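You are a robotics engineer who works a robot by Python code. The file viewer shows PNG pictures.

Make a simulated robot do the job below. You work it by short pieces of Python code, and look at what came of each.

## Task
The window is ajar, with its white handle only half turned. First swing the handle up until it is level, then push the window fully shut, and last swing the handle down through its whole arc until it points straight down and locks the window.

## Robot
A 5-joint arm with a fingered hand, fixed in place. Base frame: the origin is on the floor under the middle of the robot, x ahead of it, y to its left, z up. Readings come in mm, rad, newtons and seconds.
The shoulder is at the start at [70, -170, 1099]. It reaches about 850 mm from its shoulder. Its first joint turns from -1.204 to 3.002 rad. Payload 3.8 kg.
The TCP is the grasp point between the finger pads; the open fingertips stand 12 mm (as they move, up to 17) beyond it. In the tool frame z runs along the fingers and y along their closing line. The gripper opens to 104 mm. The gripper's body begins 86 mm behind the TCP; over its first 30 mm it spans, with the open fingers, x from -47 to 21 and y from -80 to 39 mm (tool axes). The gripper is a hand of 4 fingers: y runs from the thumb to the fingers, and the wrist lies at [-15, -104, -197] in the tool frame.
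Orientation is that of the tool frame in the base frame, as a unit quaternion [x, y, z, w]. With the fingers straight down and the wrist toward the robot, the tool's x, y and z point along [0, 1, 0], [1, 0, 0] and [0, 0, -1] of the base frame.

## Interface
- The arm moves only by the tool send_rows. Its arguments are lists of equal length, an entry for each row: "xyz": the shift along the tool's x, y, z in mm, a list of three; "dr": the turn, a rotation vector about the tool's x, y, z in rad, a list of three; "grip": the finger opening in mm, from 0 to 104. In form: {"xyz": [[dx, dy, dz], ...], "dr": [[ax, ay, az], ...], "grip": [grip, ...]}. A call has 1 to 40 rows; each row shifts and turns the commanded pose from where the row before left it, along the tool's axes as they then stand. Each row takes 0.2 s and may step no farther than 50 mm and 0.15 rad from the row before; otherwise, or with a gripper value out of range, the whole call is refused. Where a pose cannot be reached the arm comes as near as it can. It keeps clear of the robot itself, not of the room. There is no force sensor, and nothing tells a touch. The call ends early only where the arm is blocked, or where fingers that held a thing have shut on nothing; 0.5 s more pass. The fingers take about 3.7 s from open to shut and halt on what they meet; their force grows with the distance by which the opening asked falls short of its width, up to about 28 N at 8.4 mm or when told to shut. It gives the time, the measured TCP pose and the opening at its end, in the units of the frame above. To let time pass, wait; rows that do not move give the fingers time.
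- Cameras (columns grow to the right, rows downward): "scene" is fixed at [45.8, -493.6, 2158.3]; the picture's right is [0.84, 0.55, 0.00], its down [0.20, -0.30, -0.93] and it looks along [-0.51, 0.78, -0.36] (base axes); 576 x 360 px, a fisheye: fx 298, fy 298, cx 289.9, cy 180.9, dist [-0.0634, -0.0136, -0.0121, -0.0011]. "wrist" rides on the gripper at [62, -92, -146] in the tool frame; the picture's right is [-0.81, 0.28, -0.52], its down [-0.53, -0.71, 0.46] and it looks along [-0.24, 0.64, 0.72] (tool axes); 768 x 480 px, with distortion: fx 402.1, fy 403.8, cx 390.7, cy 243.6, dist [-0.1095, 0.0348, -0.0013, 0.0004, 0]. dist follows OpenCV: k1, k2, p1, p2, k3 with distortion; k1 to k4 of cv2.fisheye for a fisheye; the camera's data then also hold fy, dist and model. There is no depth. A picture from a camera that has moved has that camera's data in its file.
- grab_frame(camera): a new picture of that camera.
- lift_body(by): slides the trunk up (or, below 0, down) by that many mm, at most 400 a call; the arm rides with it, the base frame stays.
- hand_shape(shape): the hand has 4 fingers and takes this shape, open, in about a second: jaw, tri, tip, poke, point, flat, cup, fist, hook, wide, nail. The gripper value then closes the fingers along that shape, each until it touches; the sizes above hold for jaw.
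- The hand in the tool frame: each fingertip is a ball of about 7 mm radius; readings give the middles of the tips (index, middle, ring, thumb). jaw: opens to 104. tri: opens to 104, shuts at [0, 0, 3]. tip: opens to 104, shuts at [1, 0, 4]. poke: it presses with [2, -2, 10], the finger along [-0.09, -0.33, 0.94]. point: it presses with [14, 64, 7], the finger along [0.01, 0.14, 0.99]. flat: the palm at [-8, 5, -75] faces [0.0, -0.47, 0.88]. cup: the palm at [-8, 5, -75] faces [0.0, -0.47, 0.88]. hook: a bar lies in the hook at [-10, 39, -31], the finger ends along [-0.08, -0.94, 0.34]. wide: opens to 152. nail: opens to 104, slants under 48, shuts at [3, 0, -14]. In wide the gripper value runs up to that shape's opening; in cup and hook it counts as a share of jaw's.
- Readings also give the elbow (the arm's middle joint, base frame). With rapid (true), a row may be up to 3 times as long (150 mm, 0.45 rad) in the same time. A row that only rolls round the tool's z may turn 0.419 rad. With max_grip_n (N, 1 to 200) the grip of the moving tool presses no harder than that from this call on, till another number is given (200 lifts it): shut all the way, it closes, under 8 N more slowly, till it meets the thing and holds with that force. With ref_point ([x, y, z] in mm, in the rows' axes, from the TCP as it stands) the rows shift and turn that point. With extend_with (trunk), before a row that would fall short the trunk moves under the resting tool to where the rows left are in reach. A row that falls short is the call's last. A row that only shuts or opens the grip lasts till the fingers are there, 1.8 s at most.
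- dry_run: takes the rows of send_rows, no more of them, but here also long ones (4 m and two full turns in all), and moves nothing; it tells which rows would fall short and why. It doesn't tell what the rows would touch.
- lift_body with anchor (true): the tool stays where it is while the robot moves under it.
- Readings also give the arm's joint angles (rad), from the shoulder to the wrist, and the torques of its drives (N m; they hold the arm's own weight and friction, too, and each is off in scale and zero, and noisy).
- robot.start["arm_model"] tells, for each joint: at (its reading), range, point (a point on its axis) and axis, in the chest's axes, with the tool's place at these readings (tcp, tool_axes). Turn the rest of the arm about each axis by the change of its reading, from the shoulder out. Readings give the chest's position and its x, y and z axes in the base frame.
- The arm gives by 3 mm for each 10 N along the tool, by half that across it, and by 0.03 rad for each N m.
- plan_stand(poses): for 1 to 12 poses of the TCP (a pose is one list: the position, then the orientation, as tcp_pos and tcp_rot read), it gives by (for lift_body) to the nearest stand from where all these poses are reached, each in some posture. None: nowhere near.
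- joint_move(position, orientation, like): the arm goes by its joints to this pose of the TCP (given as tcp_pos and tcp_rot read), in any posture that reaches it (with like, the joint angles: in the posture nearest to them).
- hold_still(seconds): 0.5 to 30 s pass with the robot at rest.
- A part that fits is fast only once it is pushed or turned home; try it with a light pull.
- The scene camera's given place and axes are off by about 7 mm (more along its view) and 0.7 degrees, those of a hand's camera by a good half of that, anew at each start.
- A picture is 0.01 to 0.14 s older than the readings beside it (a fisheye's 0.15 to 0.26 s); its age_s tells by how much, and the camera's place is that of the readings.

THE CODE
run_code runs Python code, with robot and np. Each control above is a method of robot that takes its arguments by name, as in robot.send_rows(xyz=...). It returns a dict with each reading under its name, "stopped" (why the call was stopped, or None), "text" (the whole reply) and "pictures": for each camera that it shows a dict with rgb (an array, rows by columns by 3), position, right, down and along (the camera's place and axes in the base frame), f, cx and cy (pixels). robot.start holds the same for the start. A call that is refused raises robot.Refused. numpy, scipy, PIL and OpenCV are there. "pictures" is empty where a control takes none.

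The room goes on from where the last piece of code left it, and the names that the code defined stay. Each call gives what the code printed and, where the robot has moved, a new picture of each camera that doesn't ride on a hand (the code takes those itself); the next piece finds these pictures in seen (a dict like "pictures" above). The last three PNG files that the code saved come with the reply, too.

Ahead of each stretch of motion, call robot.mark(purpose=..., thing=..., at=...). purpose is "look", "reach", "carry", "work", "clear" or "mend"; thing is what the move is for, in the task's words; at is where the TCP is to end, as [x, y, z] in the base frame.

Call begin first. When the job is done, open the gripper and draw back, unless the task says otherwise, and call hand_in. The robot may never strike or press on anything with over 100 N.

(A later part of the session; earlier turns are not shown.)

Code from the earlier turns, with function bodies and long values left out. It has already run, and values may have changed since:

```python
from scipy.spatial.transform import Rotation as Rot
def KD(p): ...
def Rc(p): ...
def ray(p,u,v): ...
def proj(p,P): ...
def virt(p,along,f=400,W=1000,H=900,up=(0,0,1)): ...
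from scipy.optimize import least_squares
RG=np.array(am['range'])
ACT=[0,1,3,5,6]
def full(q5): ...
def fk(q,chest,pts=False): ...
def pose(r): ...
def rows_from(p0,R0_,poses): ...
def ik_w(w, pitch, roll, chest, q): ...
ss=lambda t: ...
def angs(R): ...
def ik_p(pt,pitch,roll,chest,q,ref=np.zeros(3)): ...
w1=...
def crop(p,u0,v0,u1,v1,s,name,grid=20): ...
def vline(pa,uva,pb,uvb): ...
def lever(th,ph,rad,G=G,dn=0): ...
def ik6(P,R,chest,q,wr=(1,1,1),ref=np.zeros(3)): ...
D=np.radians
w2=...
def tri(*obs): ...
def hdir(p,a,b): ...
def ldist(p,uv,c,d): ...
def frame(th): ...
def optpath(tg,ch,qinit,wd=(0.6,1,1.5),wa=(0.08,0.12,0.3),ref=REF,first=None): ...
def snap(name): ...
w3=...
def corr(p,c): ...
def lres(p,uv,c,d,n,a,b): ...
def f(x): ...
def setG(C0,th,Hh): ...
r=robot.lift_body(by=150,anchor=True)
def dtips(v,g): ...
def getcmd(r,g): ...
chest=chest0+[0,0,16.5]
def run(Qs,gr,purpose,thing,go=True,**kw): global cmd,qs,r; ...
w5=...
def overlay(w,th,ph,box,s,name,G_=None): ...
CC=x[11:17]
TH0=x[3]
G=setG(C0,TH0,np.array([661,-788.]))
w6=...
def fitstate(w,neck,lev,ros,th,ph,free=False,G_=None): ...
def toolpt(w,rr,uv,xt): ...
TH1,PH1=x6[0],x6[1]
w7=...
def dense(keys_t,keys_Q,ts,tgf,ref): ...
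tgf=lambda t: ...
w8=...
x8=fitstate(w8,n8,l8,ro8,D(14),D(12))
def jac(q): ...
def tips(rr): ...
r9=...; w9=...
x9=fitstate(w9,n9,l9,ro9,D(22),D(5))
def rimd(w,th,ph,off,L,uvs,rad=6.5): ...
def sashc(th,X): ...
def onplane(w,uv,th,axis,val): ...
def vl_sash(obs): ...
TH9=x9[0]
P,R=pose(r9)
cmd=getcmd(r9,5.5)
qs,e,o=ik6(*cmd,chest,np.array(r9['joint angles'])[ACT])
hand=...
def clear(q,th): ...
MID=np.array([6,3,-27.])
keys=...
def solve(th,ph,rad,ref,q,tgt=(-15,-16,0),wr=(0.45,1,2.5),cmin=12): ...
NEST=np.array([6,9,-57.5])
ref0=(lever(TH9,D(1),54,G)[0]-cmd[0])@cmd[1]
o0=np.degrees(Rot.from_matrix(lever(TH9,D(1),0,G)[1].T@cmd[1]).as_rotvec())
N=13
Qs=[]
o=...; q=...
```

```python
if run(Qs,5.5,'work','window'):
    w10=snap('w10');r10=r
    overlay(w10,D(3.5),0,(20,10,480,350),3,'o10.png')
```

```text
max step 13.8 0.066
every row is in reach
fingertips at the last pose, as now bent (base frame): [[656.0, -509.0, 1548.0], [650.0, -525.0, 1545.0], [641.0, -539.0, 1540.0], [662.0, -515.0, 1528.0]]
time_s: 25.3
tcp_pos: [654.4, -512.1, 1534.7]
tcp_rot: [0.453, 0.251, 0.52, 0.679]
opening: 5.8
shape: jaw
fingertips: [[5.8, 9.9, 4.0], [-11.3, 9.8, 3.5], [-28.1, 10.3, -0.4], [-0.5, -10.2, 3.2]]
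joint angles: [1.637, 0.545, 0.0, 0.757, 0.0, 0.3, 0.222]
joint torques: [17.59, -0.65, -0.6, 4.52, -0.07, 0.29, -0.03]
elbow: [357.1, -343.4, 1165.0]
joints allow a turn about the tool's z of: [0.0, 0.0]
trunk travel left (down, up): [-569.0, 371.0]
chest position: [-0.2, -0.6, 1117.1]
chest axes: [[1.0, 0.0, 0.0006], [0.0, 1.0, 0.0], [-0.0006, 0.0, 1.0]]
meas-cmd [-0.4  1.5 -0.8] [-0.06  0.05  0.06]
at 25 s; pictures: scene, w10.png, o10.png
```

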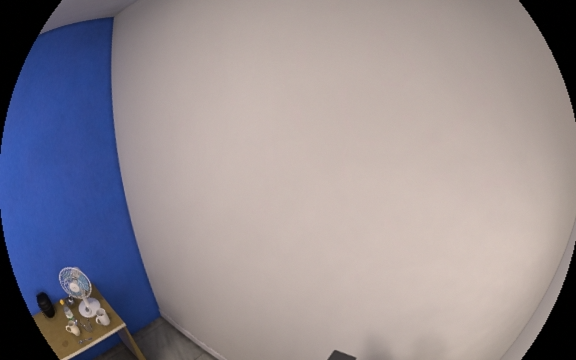

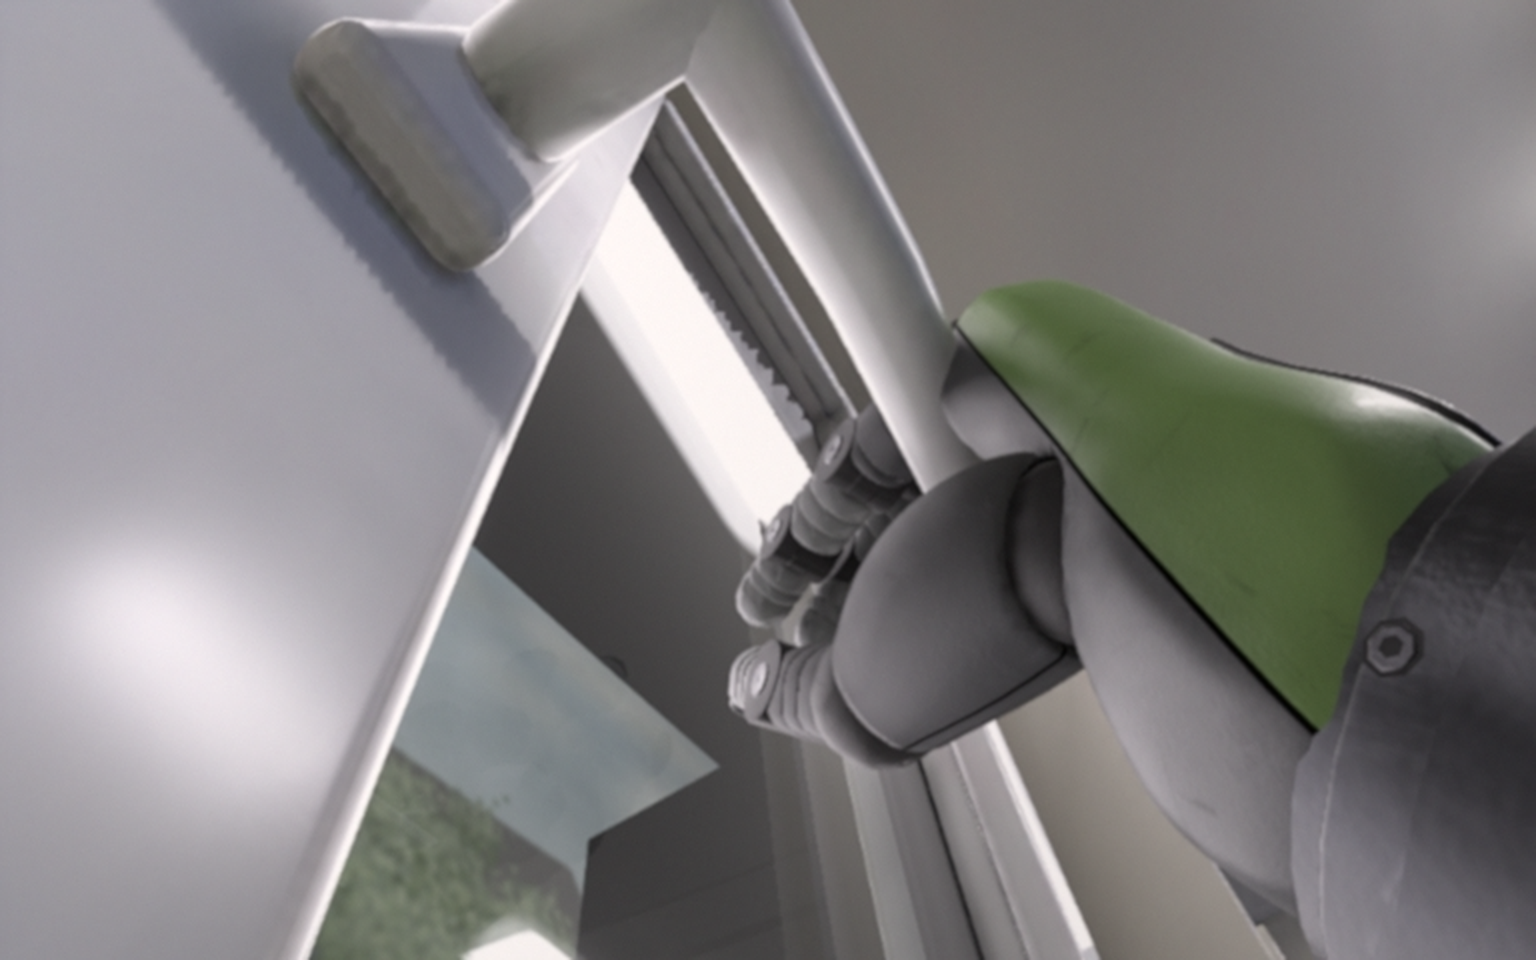

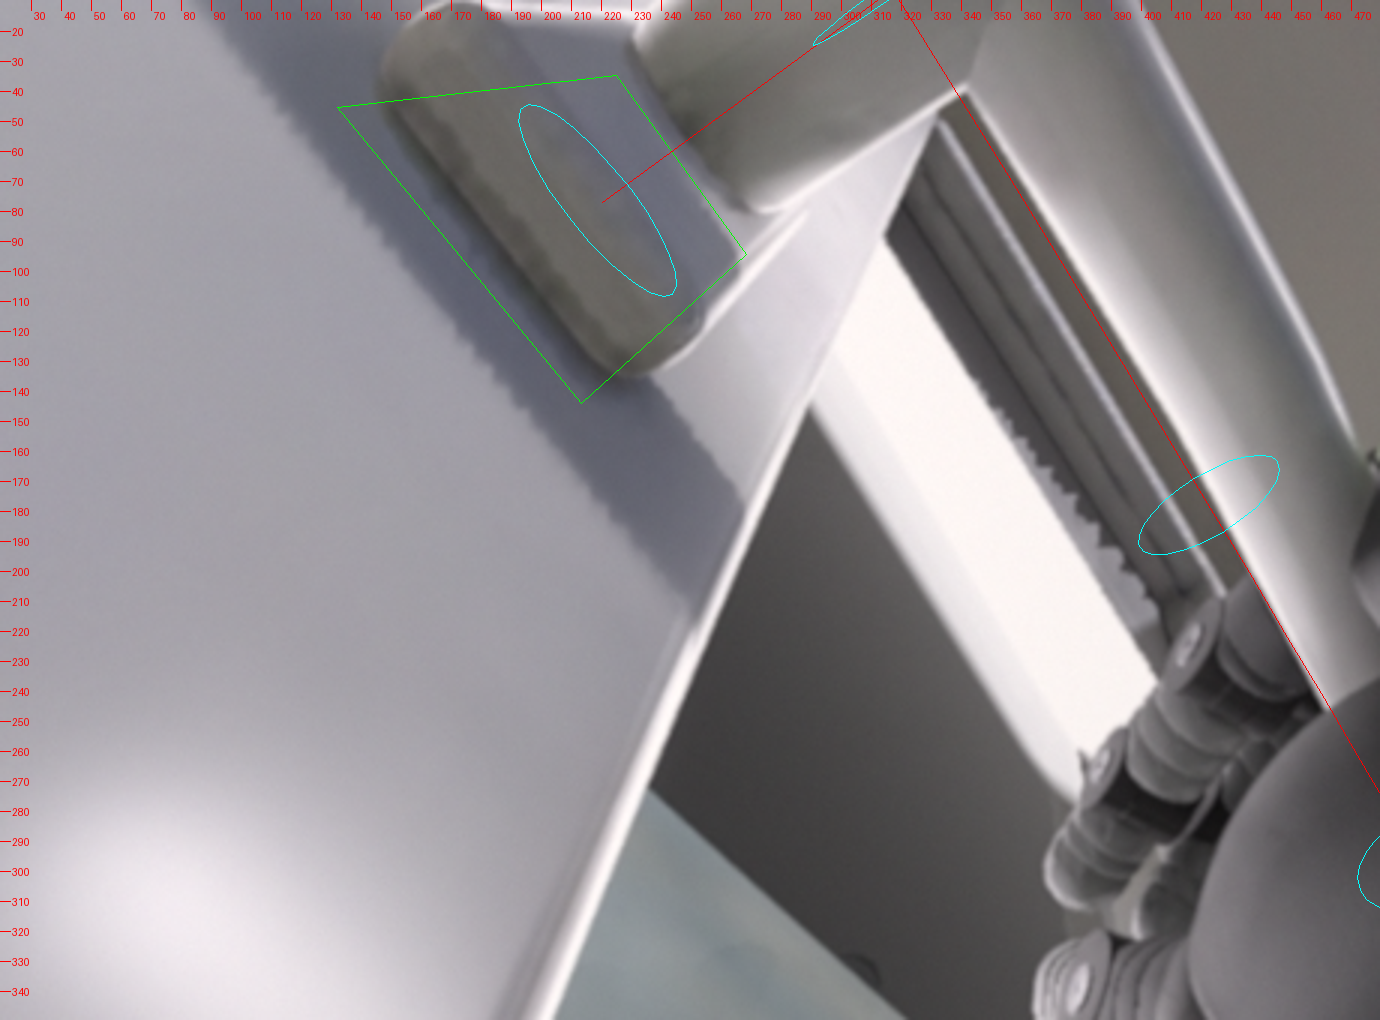

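```python
n10=[(236,12),(250,1),(282,78),(310,59.5),(340,39)]
l10=[(344,42),(390,119),(430,190),(461,245),(396,0),(430,66),(458,123),(471,156)]
ro10=[((182,11),1,-1),((252,124),-1,-1)]
x10=fitstate(w10,n10,l10,ro10,D(5.5),D(0));x10f=fitstate(w10,n10,l10,ro10,D(5.5),D(0),True)
print('sash top dir',hdir(corr(w10,CC),(335,50),(428,206)),'glass top',hdir(corr(w10,CC),(330,70),(410,208)))
P,R=pose(r10)
for xx in (x10,x10f):
    for L in (0,70,90,110,121):print(L,((lever(xx[0],0,L,G)[0]+xx[2:]-P)@R).round(1))
    print(sashc(xx[0],tips(r10)-xx[2:]).round(),sashc(xx[0],corr(w10,CC)['position']-xx[2:]).round())
print('rail edge',onplane(w10,(236,272),x10[0],2,45),onplane(w10,(155,478),x10[0],2,45))
print('hinge',tri((corr(w2,CC),(597,472)),(corr(w3,CC),(546,463)),(corr(w5,CC),(592,423)),(corr(w6,CC),(591,427)),(corr(w7,CC),(596,450))))
overlay(w10,x10[0],0,(120,0,500,270),4,'o10.png')
```

```text
th,ph [ 5.12 -4.38] off [0.1 0.1 1.3] res [ 0.8  1.2 -1.3 -1.3 -1.8  1.   0.1  0.2 -0.  -0.7  0.2  0.7 -0.7 -3.3
  0.4 -0.5 -3.6  0.1  0.1  1.3]
th,ph [ 5.  -2.5] off [-0.6  0.2  2.5] res [ 1.   1.3 -1.  -1.  -1.5  0.8 -0.1  0.1 -0.1 -0.2  0.5  0.8 -0.9 -2.6
  0.5 -0.3 -4.2 -0.   0.   0.1]
sash top dir 4.49369436933459 glass top 6.10769260574118
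0 [  81.9   22.8 -100.2]
70 [ 18.9  16.4 -70.5]
90 [  0.8  14.6 -62. ]
110 [-17.2  12.8 -53.4]
121 [-27.1  11.8 -48.8]
[[114.  27.  56.]
 [129.  25.  48.]
 [143.  21.  38.]
 [121.   8.  62.]] [   8. -128.    5.]
0 [ 82.2  23.8 -99.6]
70 [ 19.2  17.5 -69.9]
90 [  1.1  15.7 -61.5]
110 [-16.9  13.9 -53. ]
121 [-26.8  12.9 -48.3]
[[114.  26.  56.]
 [129.  23.  48.]
 [143.  20.  38.]
 [121.   7.  62.]] [   8. -129.    5.]
rail edge [ 31.2 -64.   45. ] [  31.8 -102.5   45. ]
hinge (array([ 662.61246226, -787.78839794, 1239.77927481]), [array([1.6, 0.2]), array([-1.9, -0.2]), array([ 2.3, -0.2]), array([-0.8,  0.5]), array([-1.3,  0. ])])
at 25 s; pictures: o10.png
```

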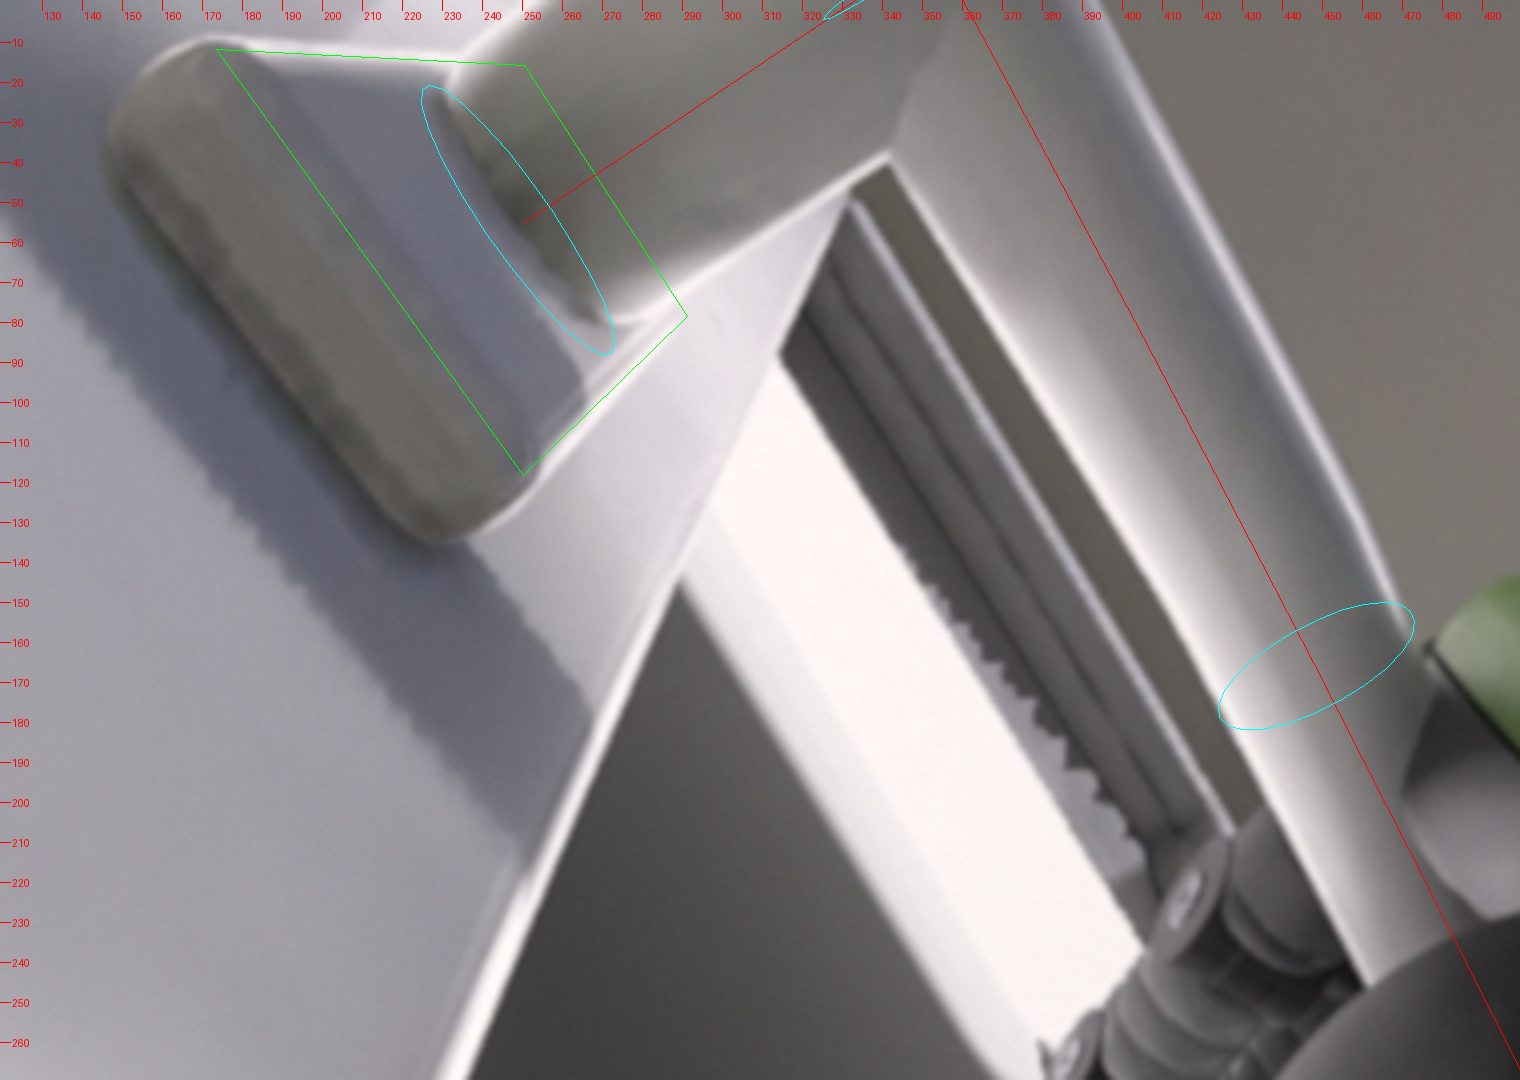

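```python
NEST=np.array([6,14.5,-64.5])
TH10=x10[0]
ref0=(lever(TH10,0,84,G)[0]-cmd[0])@cmd[1];print(ref0)
o0=np.degrees(Rot.from_matrix(lever(TH10,0,0,G)[1].T@cmd[1]).as_rotvec());print(o0)
N=8;q=qs.copy();Qs=[];THC=D(-1.0)
for k in range(1,N+1):
    t=ss(k/N);th=TH10+(THC-TH10)*t
    q,o,dl=solve(th,0,84,ref0+(NEST-ref0)*t,q,tgt=o0+(np.array([-24,-25,0])-o0)*t,cmin=8);Qs.append(q)
    print(round(np.degrees(th),1),q.round(2),o.round(),fk(q,chest)[0].round(),clear(q,th))
if run(Qs,5.5,'work','window'):
    w11=snap('w11');r11=r
    overlay(w11,0,0,(120,0,500,270),4,'o11.png')
```

```text
[  6.99251717  13.51972035 -66.33374606]
[-28.93027627 -26.10123051   1.1907415 ]
4.9 [1.63 0.55 0.78 0.26 0.21] [-28. -26.   1.] [ 656. -514. 1534.] {'idx': 14, 'mid': 22, 'ring': 32, 'dip': 29, 'pip': 50, 'th': 9, 'ip': 19, 'mcp': 32, 'cam': 8, 'wr': 62}
4.2 [1.64 0.54 0.75 0.28 0.19] [-28. -26.   1.] [ 660. -513. 1534.] {'idx': 14, 'mid': 22, 'ring': 32, 'dip': 29, 'pip': 50, 'th': 9, 'ip': 19, 'mcp': 32, 'cam': 8, 'wr': 61}
3.2 [1.66 0.53 0.71 0.31 0.17] [-28. -26.   1.] [ 664. -513. 1534.] {'idx': 14, 'mid': 22, 'ring': 32, 'dip': 29, 'pip': 50, 'th': 9, 'ip': 19, 'mcp': 32, 'cam': 9, 'wr': 62}
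2.1 [1.67 0.52 0.68 0.31 0.13] [-27. -26.   1.] [ 670. -513. 1533.] {'idx': 13, 'mid': 21, 'ring': 32, 'dip': 28, 'pip': 50, 'th': 9, 'ip': 19, 'mcp': 33, 'cam': 11, 'wr': 65}
0.9 [1.69 0.51 0.66 0.32 0.1 ] [-26. -26.   0.] [ 675. -512. 1531.] {'idx': 13, 'mid': 21, 'ring': 31, 'dip': 28, 'pip': 50, 'th': 9, 'ip': 19, 'mcp': 33, 'cam': 13, 'wr': 67}
-0.0 [1.7  0.5  0.63 0.32 0.08] [-25. -26.   0.] [ 680. -512. 1530.] {'idx': 13, 'mid': 21, 'ring': 31, 'dip': 28, 'pip': 50, 'th': 9, 'ip': 20, 'mcp': 34, 'cam': 15, 'wr': 70}
-0.7 [1.71 0.5  0.61 0.32 0.06] [-24. -26.   0.] [ 684. -512. 1530.] {'idx': 12, 'mid': 20, 'ring': 31, 'dip': 28, 'pip': 49, 'th': 9, 'ip': 20, 'mcp': 35, 'cam': 17, 'wr': 72}
-1.0 [1.71 0.5  0.6  0.32 0.05] [-24. -26.   0.] [ 685. -512. 1529.] {'idx': 12, 'mid': 20, 'ring': 31, 'dip': 28, 'pip': 49, 'th': 9, 'ip': 20, 'mcp': 35, 'cam': 17, 'wr': 73}
max step 5.7 0.026
every row is in reach
fingertips at the last pose, as now bent (base frame): [[687.0, -508.0, 1540.0], [680.0, -523.0, 1539.0], [669.0, -537.0, 1536.0], [692.0, -515.0, 1521.0]]
time_s: 27.3
tcp_pos: [676.4, -512.2, 1531.0]
tcp_rot: [0.483, 0.261, 0.472, 0.69]
opening: 6.3
shape: jaw
fingertips: [[6.2, 11.6, 3.8], [-11.3, 9.8, 3.5], [-28.1, 10.3, -0.4], [-0.5, -10.2, 3.2]]
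joint angles: [1.689, 0.503, 0.0, 0.654, 0.0, 0.29, 0.075]
joint torques: [13.68, -4.93, -0.49, 3.15, -0.01, -0.75, -0.25]
elbow: [363.7, -333.8, 1178.3]
joints allow a turn about the tool's z of: [0.0, 0.0]
trunk travel left (down, up): [-569.0, 371.0]
chest position: [-2.5, -1.1, 1116.4]
chest axes: [[1.0, -0.0008, 0.0029], [0.0008, 1.0, 0.0012], [-0.0029, -0.0012, 1.0]]
meas-cmd [-8.7  0.2  1.8] [-0.1   0.78  0.55]
at 27 s; pictures: scene, w11.png, o11.png
```

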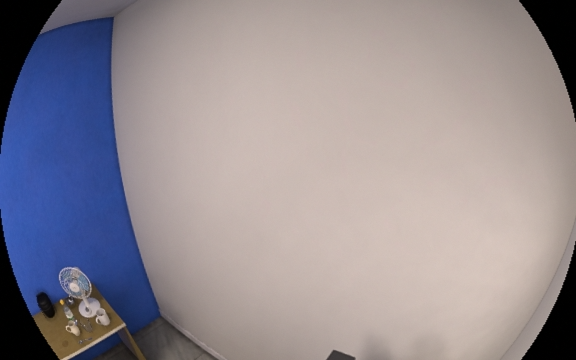

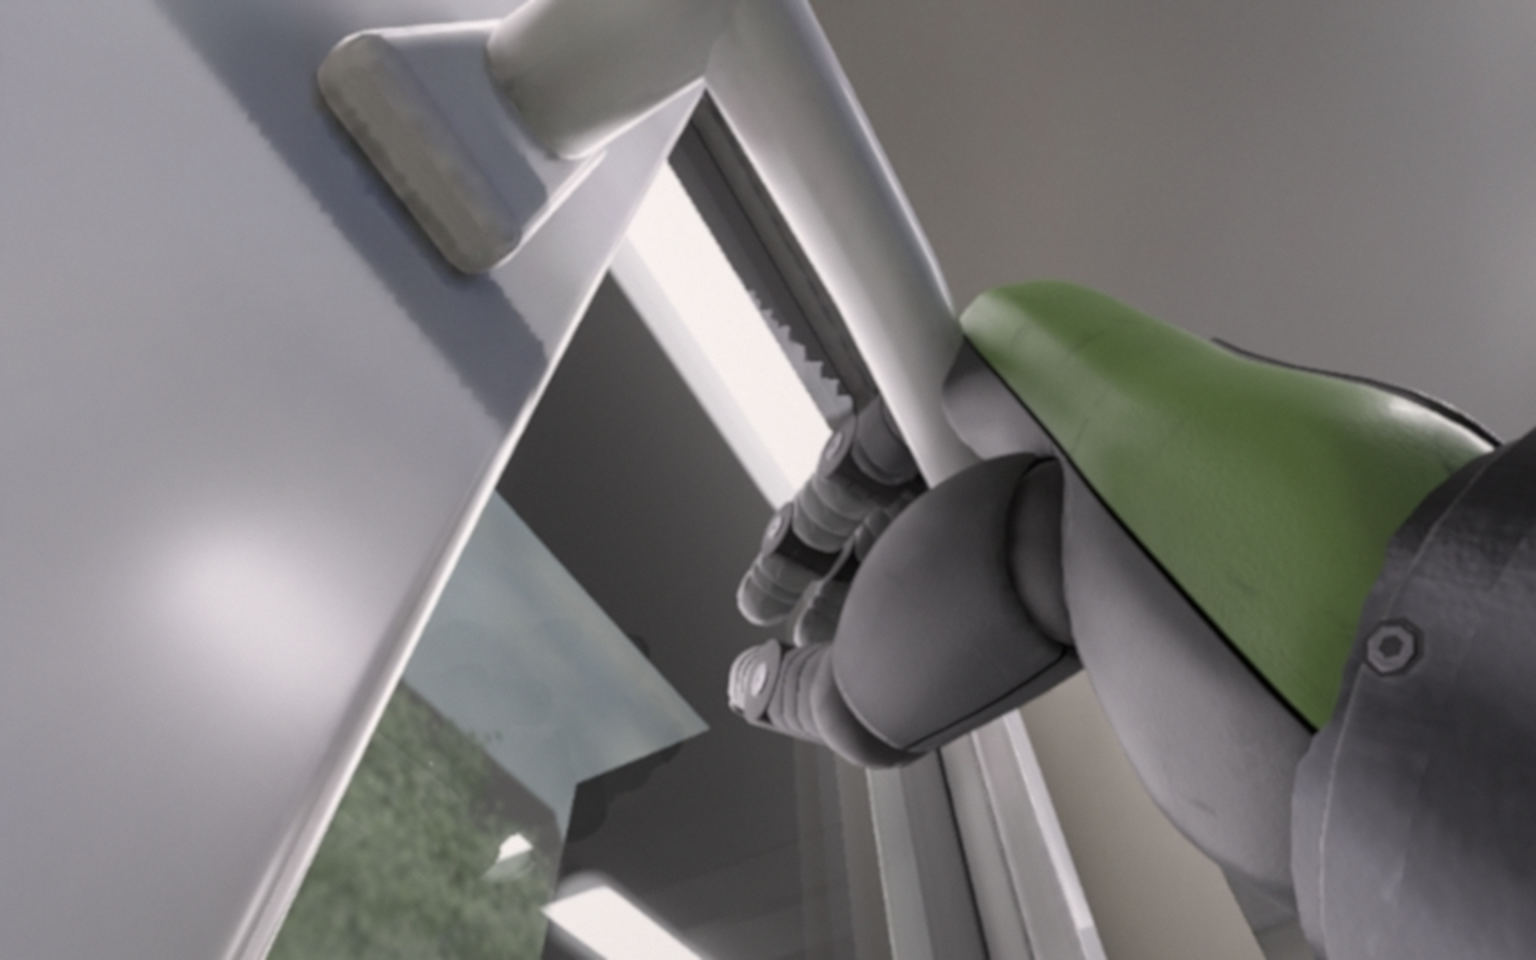

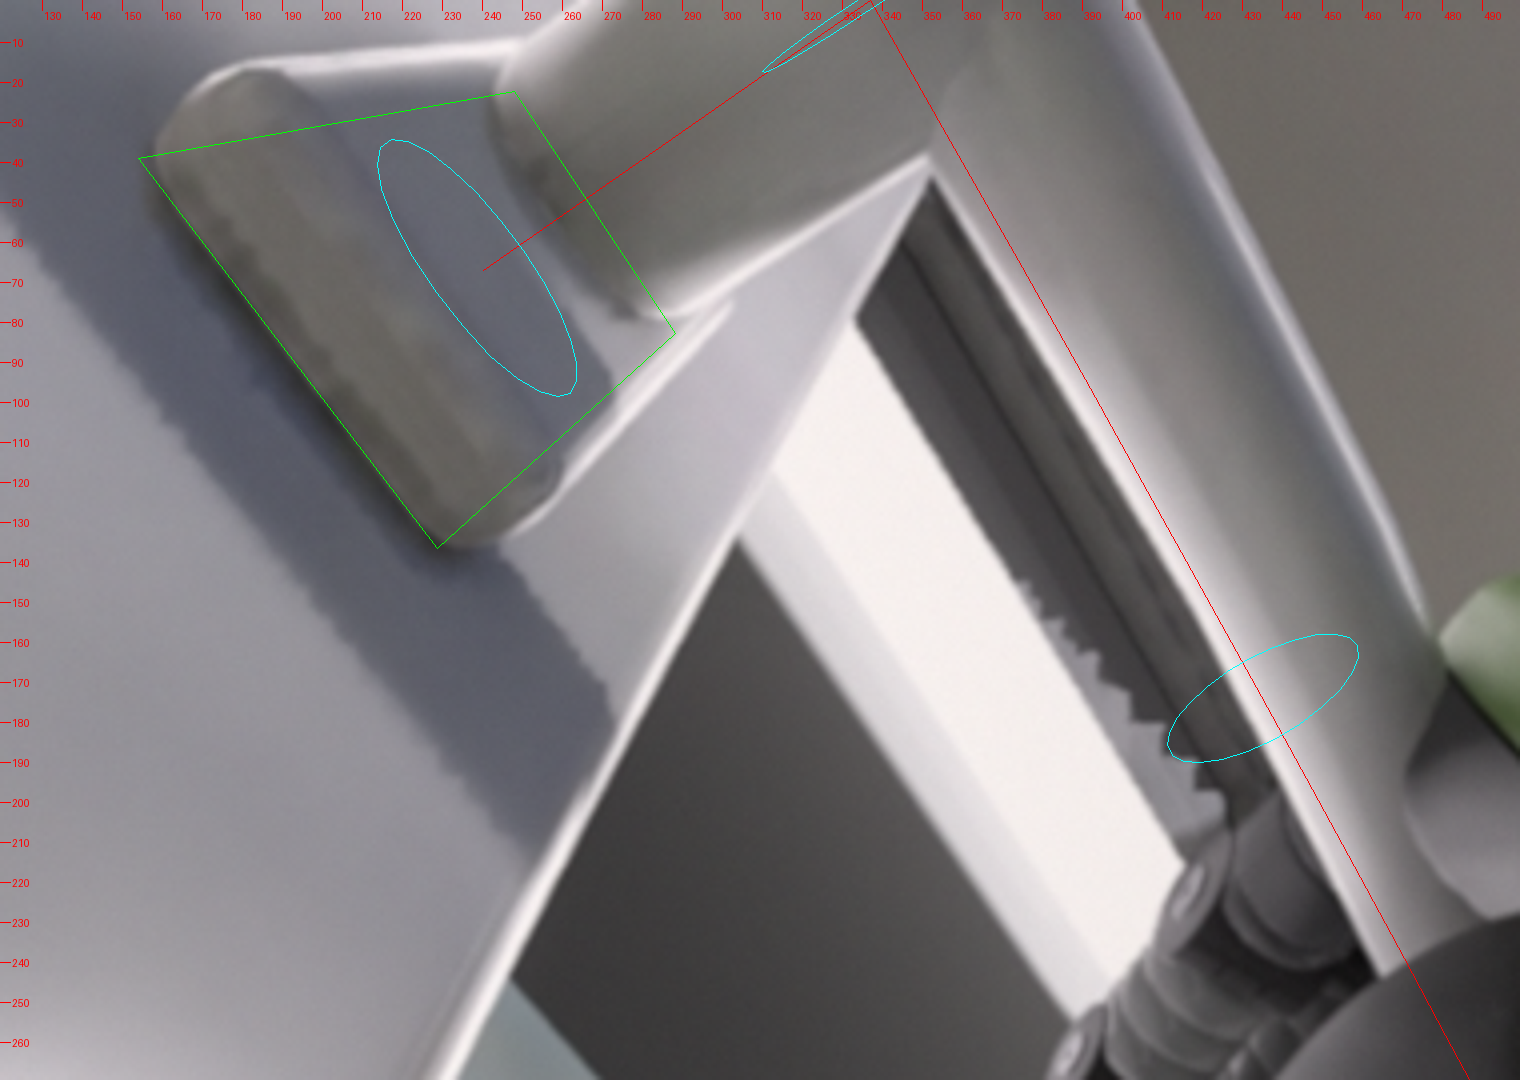

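```python
n11=[(252,9),(263,0),(293,77),(322,57.5),(351,37)]
l11=[(353,44),(397,119),(437,190),(465,243),(403,0),(437,66),(463,123),(476,154)]
ro11=[((194,14),1,-1),((260,123),-1,-1)]
x11=fitstate(w11,n11,l11,ro11,D(1),D(0))
P,R=pose(r11)
for L in (70,84,110):print(L,((lever(x11[0],0,L,G)[0]+x11[2:]-P)@R).round(1))
print(sashc(x11[0],tips(r11)-x11[2:]).round())
N=3;q=qs.copy();Qs=[];THC2=D(-2.6)
for k in range(1,N+1):
    t=k/N;th=THC+(THC2-THC)*t
    q,o,dl=solve(th,0,84,NEST,q,tgt=(-23,-25,0),cmin=8);Qs.append(q)
    print(round(np.degrees(th),1),q.round(2),o.round(),fk(q,chest)[0].round())
if run(Qs,5.5,'work','window'):
    w12=snap('w12');r12=r
    overlay(w12,x11[0],0,(120,0,500,270),4,'o12.png')
```

```text
th,ph [ 1.16 -4.19] off [0.3 0.  2.7] res [ 0.6  1.1 -0.2 -0.8 -2.   1.8  0.6 -0.3  0.  -1.6  0.  -0.  -0.6 -3.7
  1.6 -1.7 -2.8  0.3  0.   2.7]
70 [ 17.1  17.7 -71.7]
84 [  4.6  16.3 -65.6]
110 [-18.7  13.8 -54.2]
[[113.  23.  59.]
 [129.  20.  51.]
 [142.  17.  41.]
 [121.   3.  64.]]
-1.5 [1.72 0.49 0.6  0.3  0.04] [-23. -25.   0.] [ 688. -513. 1528.]
-2.1 [1.73 0.49 0.57 0.32 0.02] [-23. -25.   0.] [ 691. -513. 1528.]
-2.6 [1.75 0.48 0.53 0.35 0.  ] [-23. -25.   0.] [ 693. -513. 1528.]
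max step 3.1 0.019
every row is in reach
fingertips at the last pose, as now bent (base frame): [[695.0, -508.0, 1540.0], [688.0, -523.0, 1538.0], [677.0, -537.0, 1535.0], [700.0, -515.0, 1520.0]]
time_s: 28.3
tcp_pos: [676.6, -512.4, 1530.8]
tcp_rot: [0.486, 0.262, 0.466, 0.691]
opening: 6.3
shape: jaw
fingertips: [[6.6, 10.4, 3.9], [-11.3, 9.8, 3.5], [-28.1, 10.3, -0.4], [-0.5, -10.2, 3.2]]
joint angles: [1.695, 0.496, 0.0, 0.644, 0.0, 0.29, 0.058]
joint torques: [10.6, -9.08, -0.6, 1.06, -0.1, -1.77, -0.57]
elbow: [361.8, -333.2, 1181.5]
joints allow a turn about the tool's z of: [0.0, 0.0]
trunk travel left (down, up): [-569.0, 371.0]
chest position: [-5.8, -2.0, 1116.0]
chest axes: [[1.0, -0.0011, 0.0053], [0.001, 1.0, 0.0024], [-0.0053, -0.0024, 1.0]]
meas-cmd [-16.6   0.4   2.7] [-0.65  1.39  0.91]
at 28 s; pictures: scene, w12.png, o12.png
```

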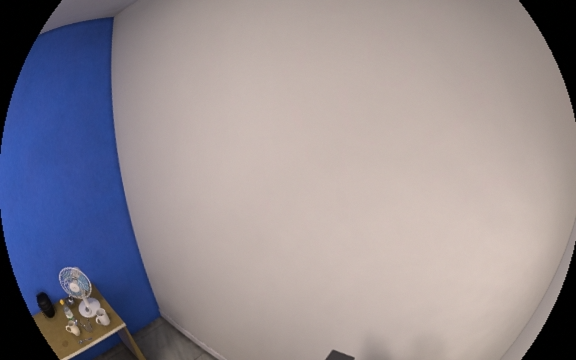

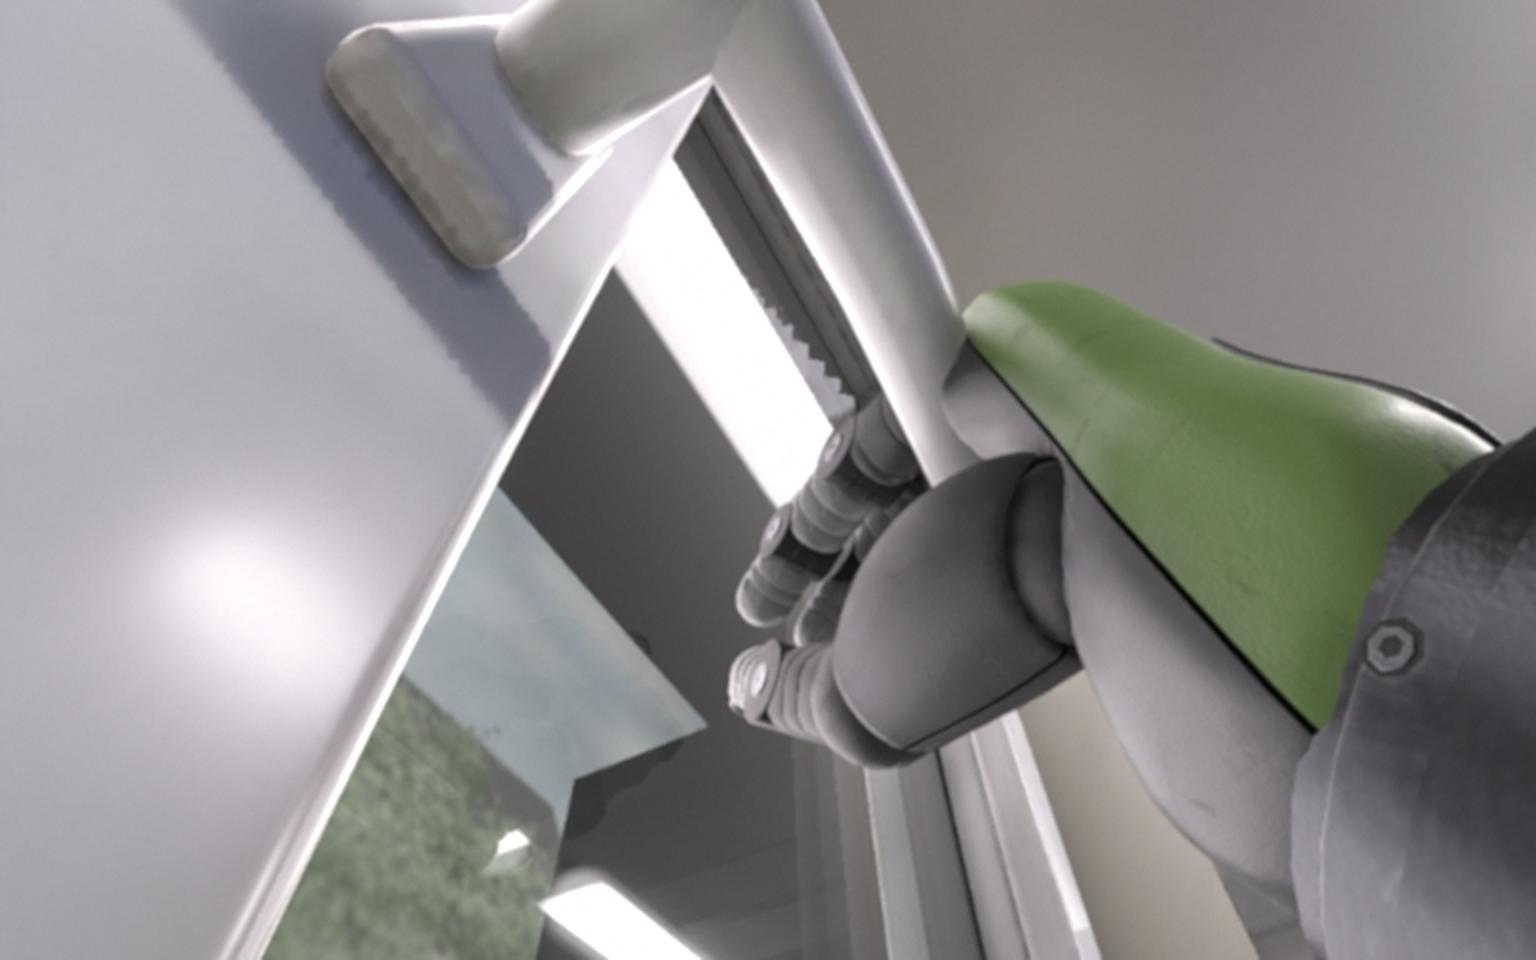

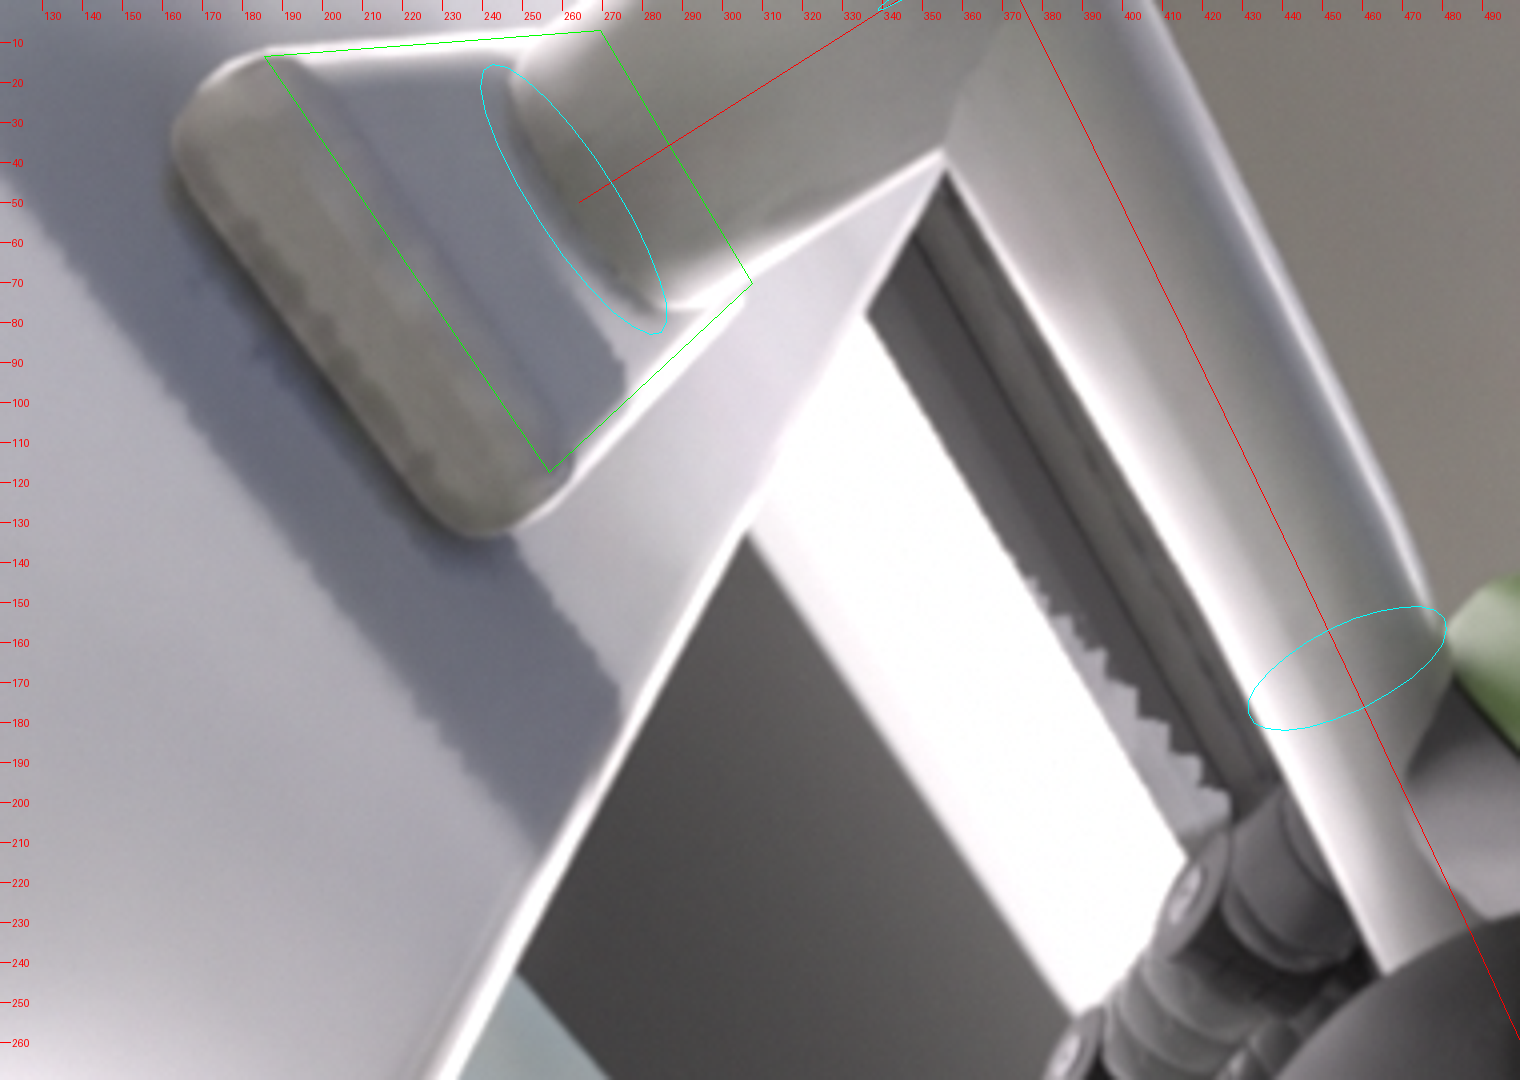

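```python
THS=x11[0];G['z']+=1.0
NEST=np.array([6,16,-66.3])
Pl,Rl=lever(THS,0,83,G)
e0=(cmd[0]+cmd[1]@NEST-Pl)@Rl;print(e0)
o0=np.degrees(Rot.from_matrix(Rl.T@cmd[1]).as_rotvec());print(o0)
def solve2(ph,rad,ref,e,q,tgt,wr=(0.45,1,2.5)):
    P,R=lever(THS,ph,rad,G);P=P+R@np.array(e,float)
    def f(q):
        p,rr=fk(q,chest)
        return np.r_[(p+rr@ref-P)*10,(np.degrees(Rot.from_matrix(R.T@rr).as_rotvec())-tgt)*wr]
    s=least_squares(f,q,bounds=(RG[ACT,0]+.03,RG[ACT,1]-.03));rr=fk(s.x,chest)[1]
    return s.x,np.degrees(Rot.from_matrix(R.T@rr).as_rotvec())
N=12;q=qs.copy();Qs=[];PHA=D(46)
for k in range(1,N+1):
    t=ss(k/N);e=e0+(np.array([0,0,10])-e0)*t
    q,o=solve2(PHA*t,83+3*t,NEST,e,q,o0+(np.array([-15,-25,-2])-o0)*t);Qs.append(q)
    qq,_=solve2(PHA*t,83+3*t,NEST,[0,0,0],q,o)
    print(round(np.degrees(PHA*t),1),q.round(2),o.round(),fk(q,chest)[0].round(),clear(qq,THS))
run(Qs,5.5,'work','window handle',go=False)
```

```text
[ 1.74806301 -0.29636829 18.39783495]
[-23.00343556 -28.83566478  -0.7321215 ]
0.9 [1.74 0.49 0.56 0.32 0.03] [-23. -28.  -1.] [ 694. -512. 1526.] {'idx': 10, 'mid': 19, 'ring': 30, 'dip': 25, 'pip': 47, 'th': 8, 'ip': 19, 'mcp': 35, 'cam': 18, 'wr': 75}
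3.4 [1.67 0.5  0.71 0.13 0.09] [-19. -26.  -1.] [ 695. -510. 1517.] {'idx': 8, 'mid': 16, 'ring': 27, 'dip': 24, 'pip': 45, 'th': 7, 'ip': 20, 'mcp': 38, 'cam': 28, 'wr': 85}
7.2 [ 1.62  0.51  0.87 -0.11  0.16] [-13. -24.  -2.] [ 696. -507. 1503.] {'idx': 6, 'mid': 14, 'ring': 24, 'dip': 22, 'pip': 43, 'th': 6, 'ip': 21, 'mcp': 42, 'cam': 42, 'wr': 99}
11.9 [ 1.59  0.52  0.99 -0.33  0.23] [ -7. -22.  -2.] [ 695. -503. 1487.] {'idx': 5, 'mid': 12, 'ring': 23, 'dip': 21, 'pip': 41, 'th': 7, 'ip': 23, 'mcp': 45, 'cam': 54, 'wr': 112}
17.3 [ 1.57  0.52  1.07 -0.52  0.3 ] [ -2. -21.  -2.] [ 694. -497. 1472.] {'idx': 4, 'mid': 11, 'ring': 21, 'dip': 20, 'pip': 40, 'th': 8, 'ip': 26, 'mcp': 40, 'cam': 65, 'wr': 123}
23.0 [ 1.57  0.52  1.13 -0.68  0.37] [  2. -20.  -2.] [ 692. -490. 1458.] {'idx': 4, 'mid': 11, 'ring': 21, 'dip': 20, 'pip': 39, 'th': 9, 'ip': 28, 'mcp': 35, 'cam': 74, 'wr': 132}
28.7 [ 1.57  0.51  1.17 -0.83  0.44] [  6. -19.  -2.] [ 690. -482. 1445.] {'idx': 5, 'mid': 11, 'ring': 21, 'dip': 20, 'pip': 39, 'th': 10, 'ip': 30, 'mcp': 32, 'cam': 82, 'wr': 139}
34.1 [ 1.57  0.5   1.2  -0.94  0.51] [  9. -19.  -2.] [ 688. -473. 1435.] {'idx': 5, 'mid': 12, 'ring': 21, 'dip': 20, 'pip': 38, 'th': 12, 'ip': 25, 'mcp': 30, 'cam': 88, 'wr': 144}
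38.8 [ 1.58  0.49  1.23 -1.04  0.58] [ 11. -19.  -2.] [ 686. -465. 1427.] {'idx': 6, 'mid': 12, 'ring': 21, 'dip': 20, 'pip': 38, 'th': 13, 'ip': 17, 'mcp': 29, 'cam': 92, 'wr': 148}
42.6 [ 1.58  0.49  1.24 -1.1   0.63] [ 12. -19.  -2.] [ 684. -458. 1421.] {'idx': 6, 'mid': 12, 'ring': 22, 'dip': 20, 'pip': 34, 'th': 14, 'ip': 11, 'mcp': 30, 'cam': 95, 'wr': 150}
45.1 [ 1.58  0.48  1.25 -1.15  0.66] [ 13. -19.  -3.] [ 683. -453. 1418.] {'idx': 6, 'mid': 13, 'ring': 22, 'dip': 21, 'pip': 31, 'th': 14, 'ip': 7, 'mcp': 31, 'cam': 97, 'wr': 152}
46.0 [ 1.58  0.48  1.25 -1.16  0.67] [ 13. -19.  -3.] [ 683. -451. 1417.] {'idx': 6, 'mid': 13, 'ring': 22, 'dip': 21, 'pip': 30, 'th': 14, 'ip': 6, 'mcp': 31, 'cam': 98, 'wr': 152}
max step 16.3 0.141
every row is in reach
fingertips at the last pose, as now bent (base frame): [[691.0, -454.0, 1426.0], [686.0, -467.0, 1415.0], [677.0, -479.0, 1406.0], [683.0, -445.0, 1409.0]]
at 28 s; pictures: scene
```

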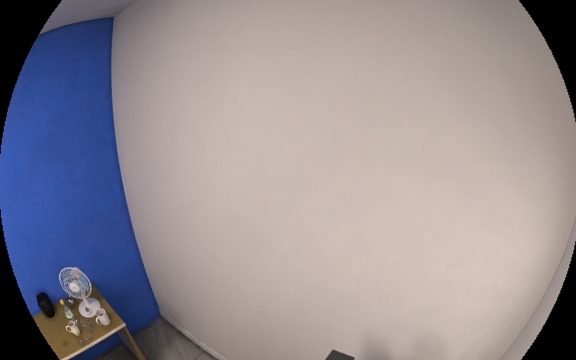

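```python
N=14;q=qs.copy();Qs=[];PHA=D(48)
for k in range(1,N+1):
    t=ss(k/N);e=e0+(np.array([0,0,9])-e0)*t
    q,o=solve2(PHA*t,83+3*t,NEST,e,q,o0+(np.array([8,-28,-2])-o0)*min(1,2*t));Qs.append(q)
    qq,_=solve2(PHA*t,83+3*t,NEST,[0,0,0],q,o)
    print(round(np.degrees(PHA*t),1),q.round(2),o.round(),fk(q,chest)[0].round(),clear(qq,THS))
if run(Qs,5.5,'work','window handle'):
    w13=snap('w13');r13=r
    overlay(w13,THS,PHA,(200,0,560,300),4,'o13.png')
    print(sashc(THS,tips(r13)).round())
```

```text
0.7 [1.73 0.49 0.58 0.29 0.03] [-22. -28.  -1.] [ 694. -512. 1525.] {'idx': 10, 'mid': 19, 'ring': 30, 'dip': 25, 'pip': 47, 'th': 8, 'ip': 20, 'mcp': 36, 'cam': 19, 'wr': 77}
2.7 [1.67 0.5  0.74 0.09 0.07] [-17. -27.  -1.] [ 695. -511. 1516.] {'idx': 9, 'mid': 17, 'ring': 28, 'dip': 24, 'pip': 45, 'th': 7, 'ip': 21, 'mcp': 39, 'cam': 29, 'wr': 88}
5.7 [ 1.62  0.51  0.88 -0.15  0.11] [-11. -26.  -1.] [ 695. -509. 1503.] {'idx': 7, 'mid': 15, 'ring': 26, 'dip': 22, 'pip': 43, 'th': 8, 'ip': 23, 'mcp': 44, 'cam': 42, 'wr': 102}
9.5 [ 1.61  0.52  0.99 -0.37  0.15] [ -4. -25.  -2.] [ 693. -507. 1488.] {'idx': 6, 'mid': 15, 'ring': 26, 'dip': 22, 'pip': 41, 'th': 9, 'ip': 26, 'mcp': 49, 'cam': 55, 'wr': 116}
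14.0 [ 1.61  0.51  1.06 -0.59  0.19] [  2. -25.  -2.] [ 691. -502. 1473.] {'idx': 7, 'mid': 15, 'ring': 26, 'dip': 21, 'pip': 40, 'th': 12, 'ip': 30, 'mcp': 46, 'cam': 67, 'wr': 129}
18.9 [ 1.62  0.51  1.1  -0.78  0.23] [  8. -25.  -2.] [ 688. -496. 1458.] {'idx': 8, 'mid': 16, 'ring': 27, 'dip': 22, 'pip': 39, 'th': 15, 'ip': 34, 'mcp': 43, 'cam': 77, 'wr': 140}
24.0 [ 1.65  0.5   1.12 -0.95  0.26] [ 13. -25.  -2.] [ 684. -489. 1444.] {'idx': 10, 'mid': 18, 'ring': 29, 'dip': 23, 'pip': 39, 'th': 18, 'ip': 38, 'mcp': 42, 'cam': 85, 'wr': 148}
29.1 [ 1.65  0.49  1.14 -1.04  0.33] [ 15. -25.  -2.] [ 682. -481. 1434.] {'idx': 10, 'mid': 18, 'ring': 29, 'dip': 23, 'pip': 39, 'th': 19, 'ip': 35, 'mcp': 39, 'cam': 90, 'wr': 152}
34.0 [ 1.66  0.49  1.16 -1.13  0.4 ] [ 17. -24.  -2.] [ 680. -472. 1426.] {'idx': 11, 'mid': 18, 'ring': 29, 'dip': 23, 'pip': 38, 'th': 20, 'ip': 27, 'mcp': 38, 'cam': 93, 'wr': 154}
38.5 [ 1.66  0.48  1.17 -1.2   0.47] [ 18. -24.  -2.] [ 678. -464. 1419.] {'idx': 11, 'mid': 19, 'ring': 29, 'dip': 24, 'pip': 38, 'th': 21, 'ip': 21, 'mcp': 37, 'cam': 96, 'wr': 156}
42.3 [ 1.66  0.47  1.18 -1.26  0.52] [ 19. -24.  -2.] [ 677. -457. 1413.] {'idx': 12, 'mid': 19, 'ring': 30, 'dip': 24, 'pip': 34, 'th': 20, 'ip': 15, 'mcp': 38, 'cam': 98, 'wr': 158}
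45.3 [ 1.67  0.47  1.18 -1.3   0.56] [ 20. -24.  -2.] [ 676. -451. 1410.] {'idx': 12, 'mid': 20, 'ring': 30, 'dip': 24, 'pip': 30, 'th': 13, 'ip': 12, 'mcp': 39, 'cam': 100, 'wr': 159}
47.3 [ 1.67  0.46  1.19 -1.33  0.59] [ 20. -24.  -2.] [ 675. -447. 1407.] {'idx': 12, 'mid': 20, 'ring': 30, 'dip': 20, 'pip': 28, 'th': 9, 'ip': 11, 'mcp': 39, 'cam': 100, 'wr': 159}
48.0 [ 1.67  0.46  1.19 -1.34  0.6 ] [ 20. -24.  -2.] [ 675. -446. 1407.] {'idx': 12, 'mid': 20, 'ring': 30, 'dip': 19, 'pip': 27, 'th': 8, 'ip': 11, 'mcp': 39, 'cam': 101, 'wr': 159}
max step 16.4 0.144
every row is in reach
fingertips at the last pose, as now bent (base frame): [[684.0, -449.0, 1414.0], [678.0, -461.0, 1404.0], [668.0, -473.0, 1396.0], [674.0, -439.0, 1399.0]]
time_s: 31.6
tcp_pos: [667.4, -449.1, 1420.6]
tcp_rot: [0.811, 0.336, 0.44, 0.189]
opening: 5.9
shape: jaw
fingertips: [[5.6, 9.4, 3.7], [-11.3, 9.8, 3.5], [-27.2, 10.3, 0.1], [-0.2, -11.4, 2.9]]
joint angles: [1.721, 0.456, 0.0, 1.14, 0.0, -1.346, 0.56]
joint torques: [4.08, -5.83, -0.41, -1.72, 0.04, -3.91, 0.25]
elbow: [365.8, -317.6, 1192.5]
joints allow a turn about the tool's z of: [0.0, 0.0]
trunk travel left (down, up): [-569.0, 371.0]
chest position: [-2.6, -1.9, 1116.2]
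chest axes: [[1.0, -0.0004, 0.0027], [0.0004, 1.0, 0.001], [-0.0027, -0.001, 1.0]]
meas-cmd [-7.3 -3.  14.1] [ 0.72 -0.6  -0.93]
[[  58.  -91.   59.]
 [  70. -101.   52.]
 [  81. -108.   43.]
 [  47. -107.   48.]]
at 32 s; pictures: scene, w13.png, o13.png
```

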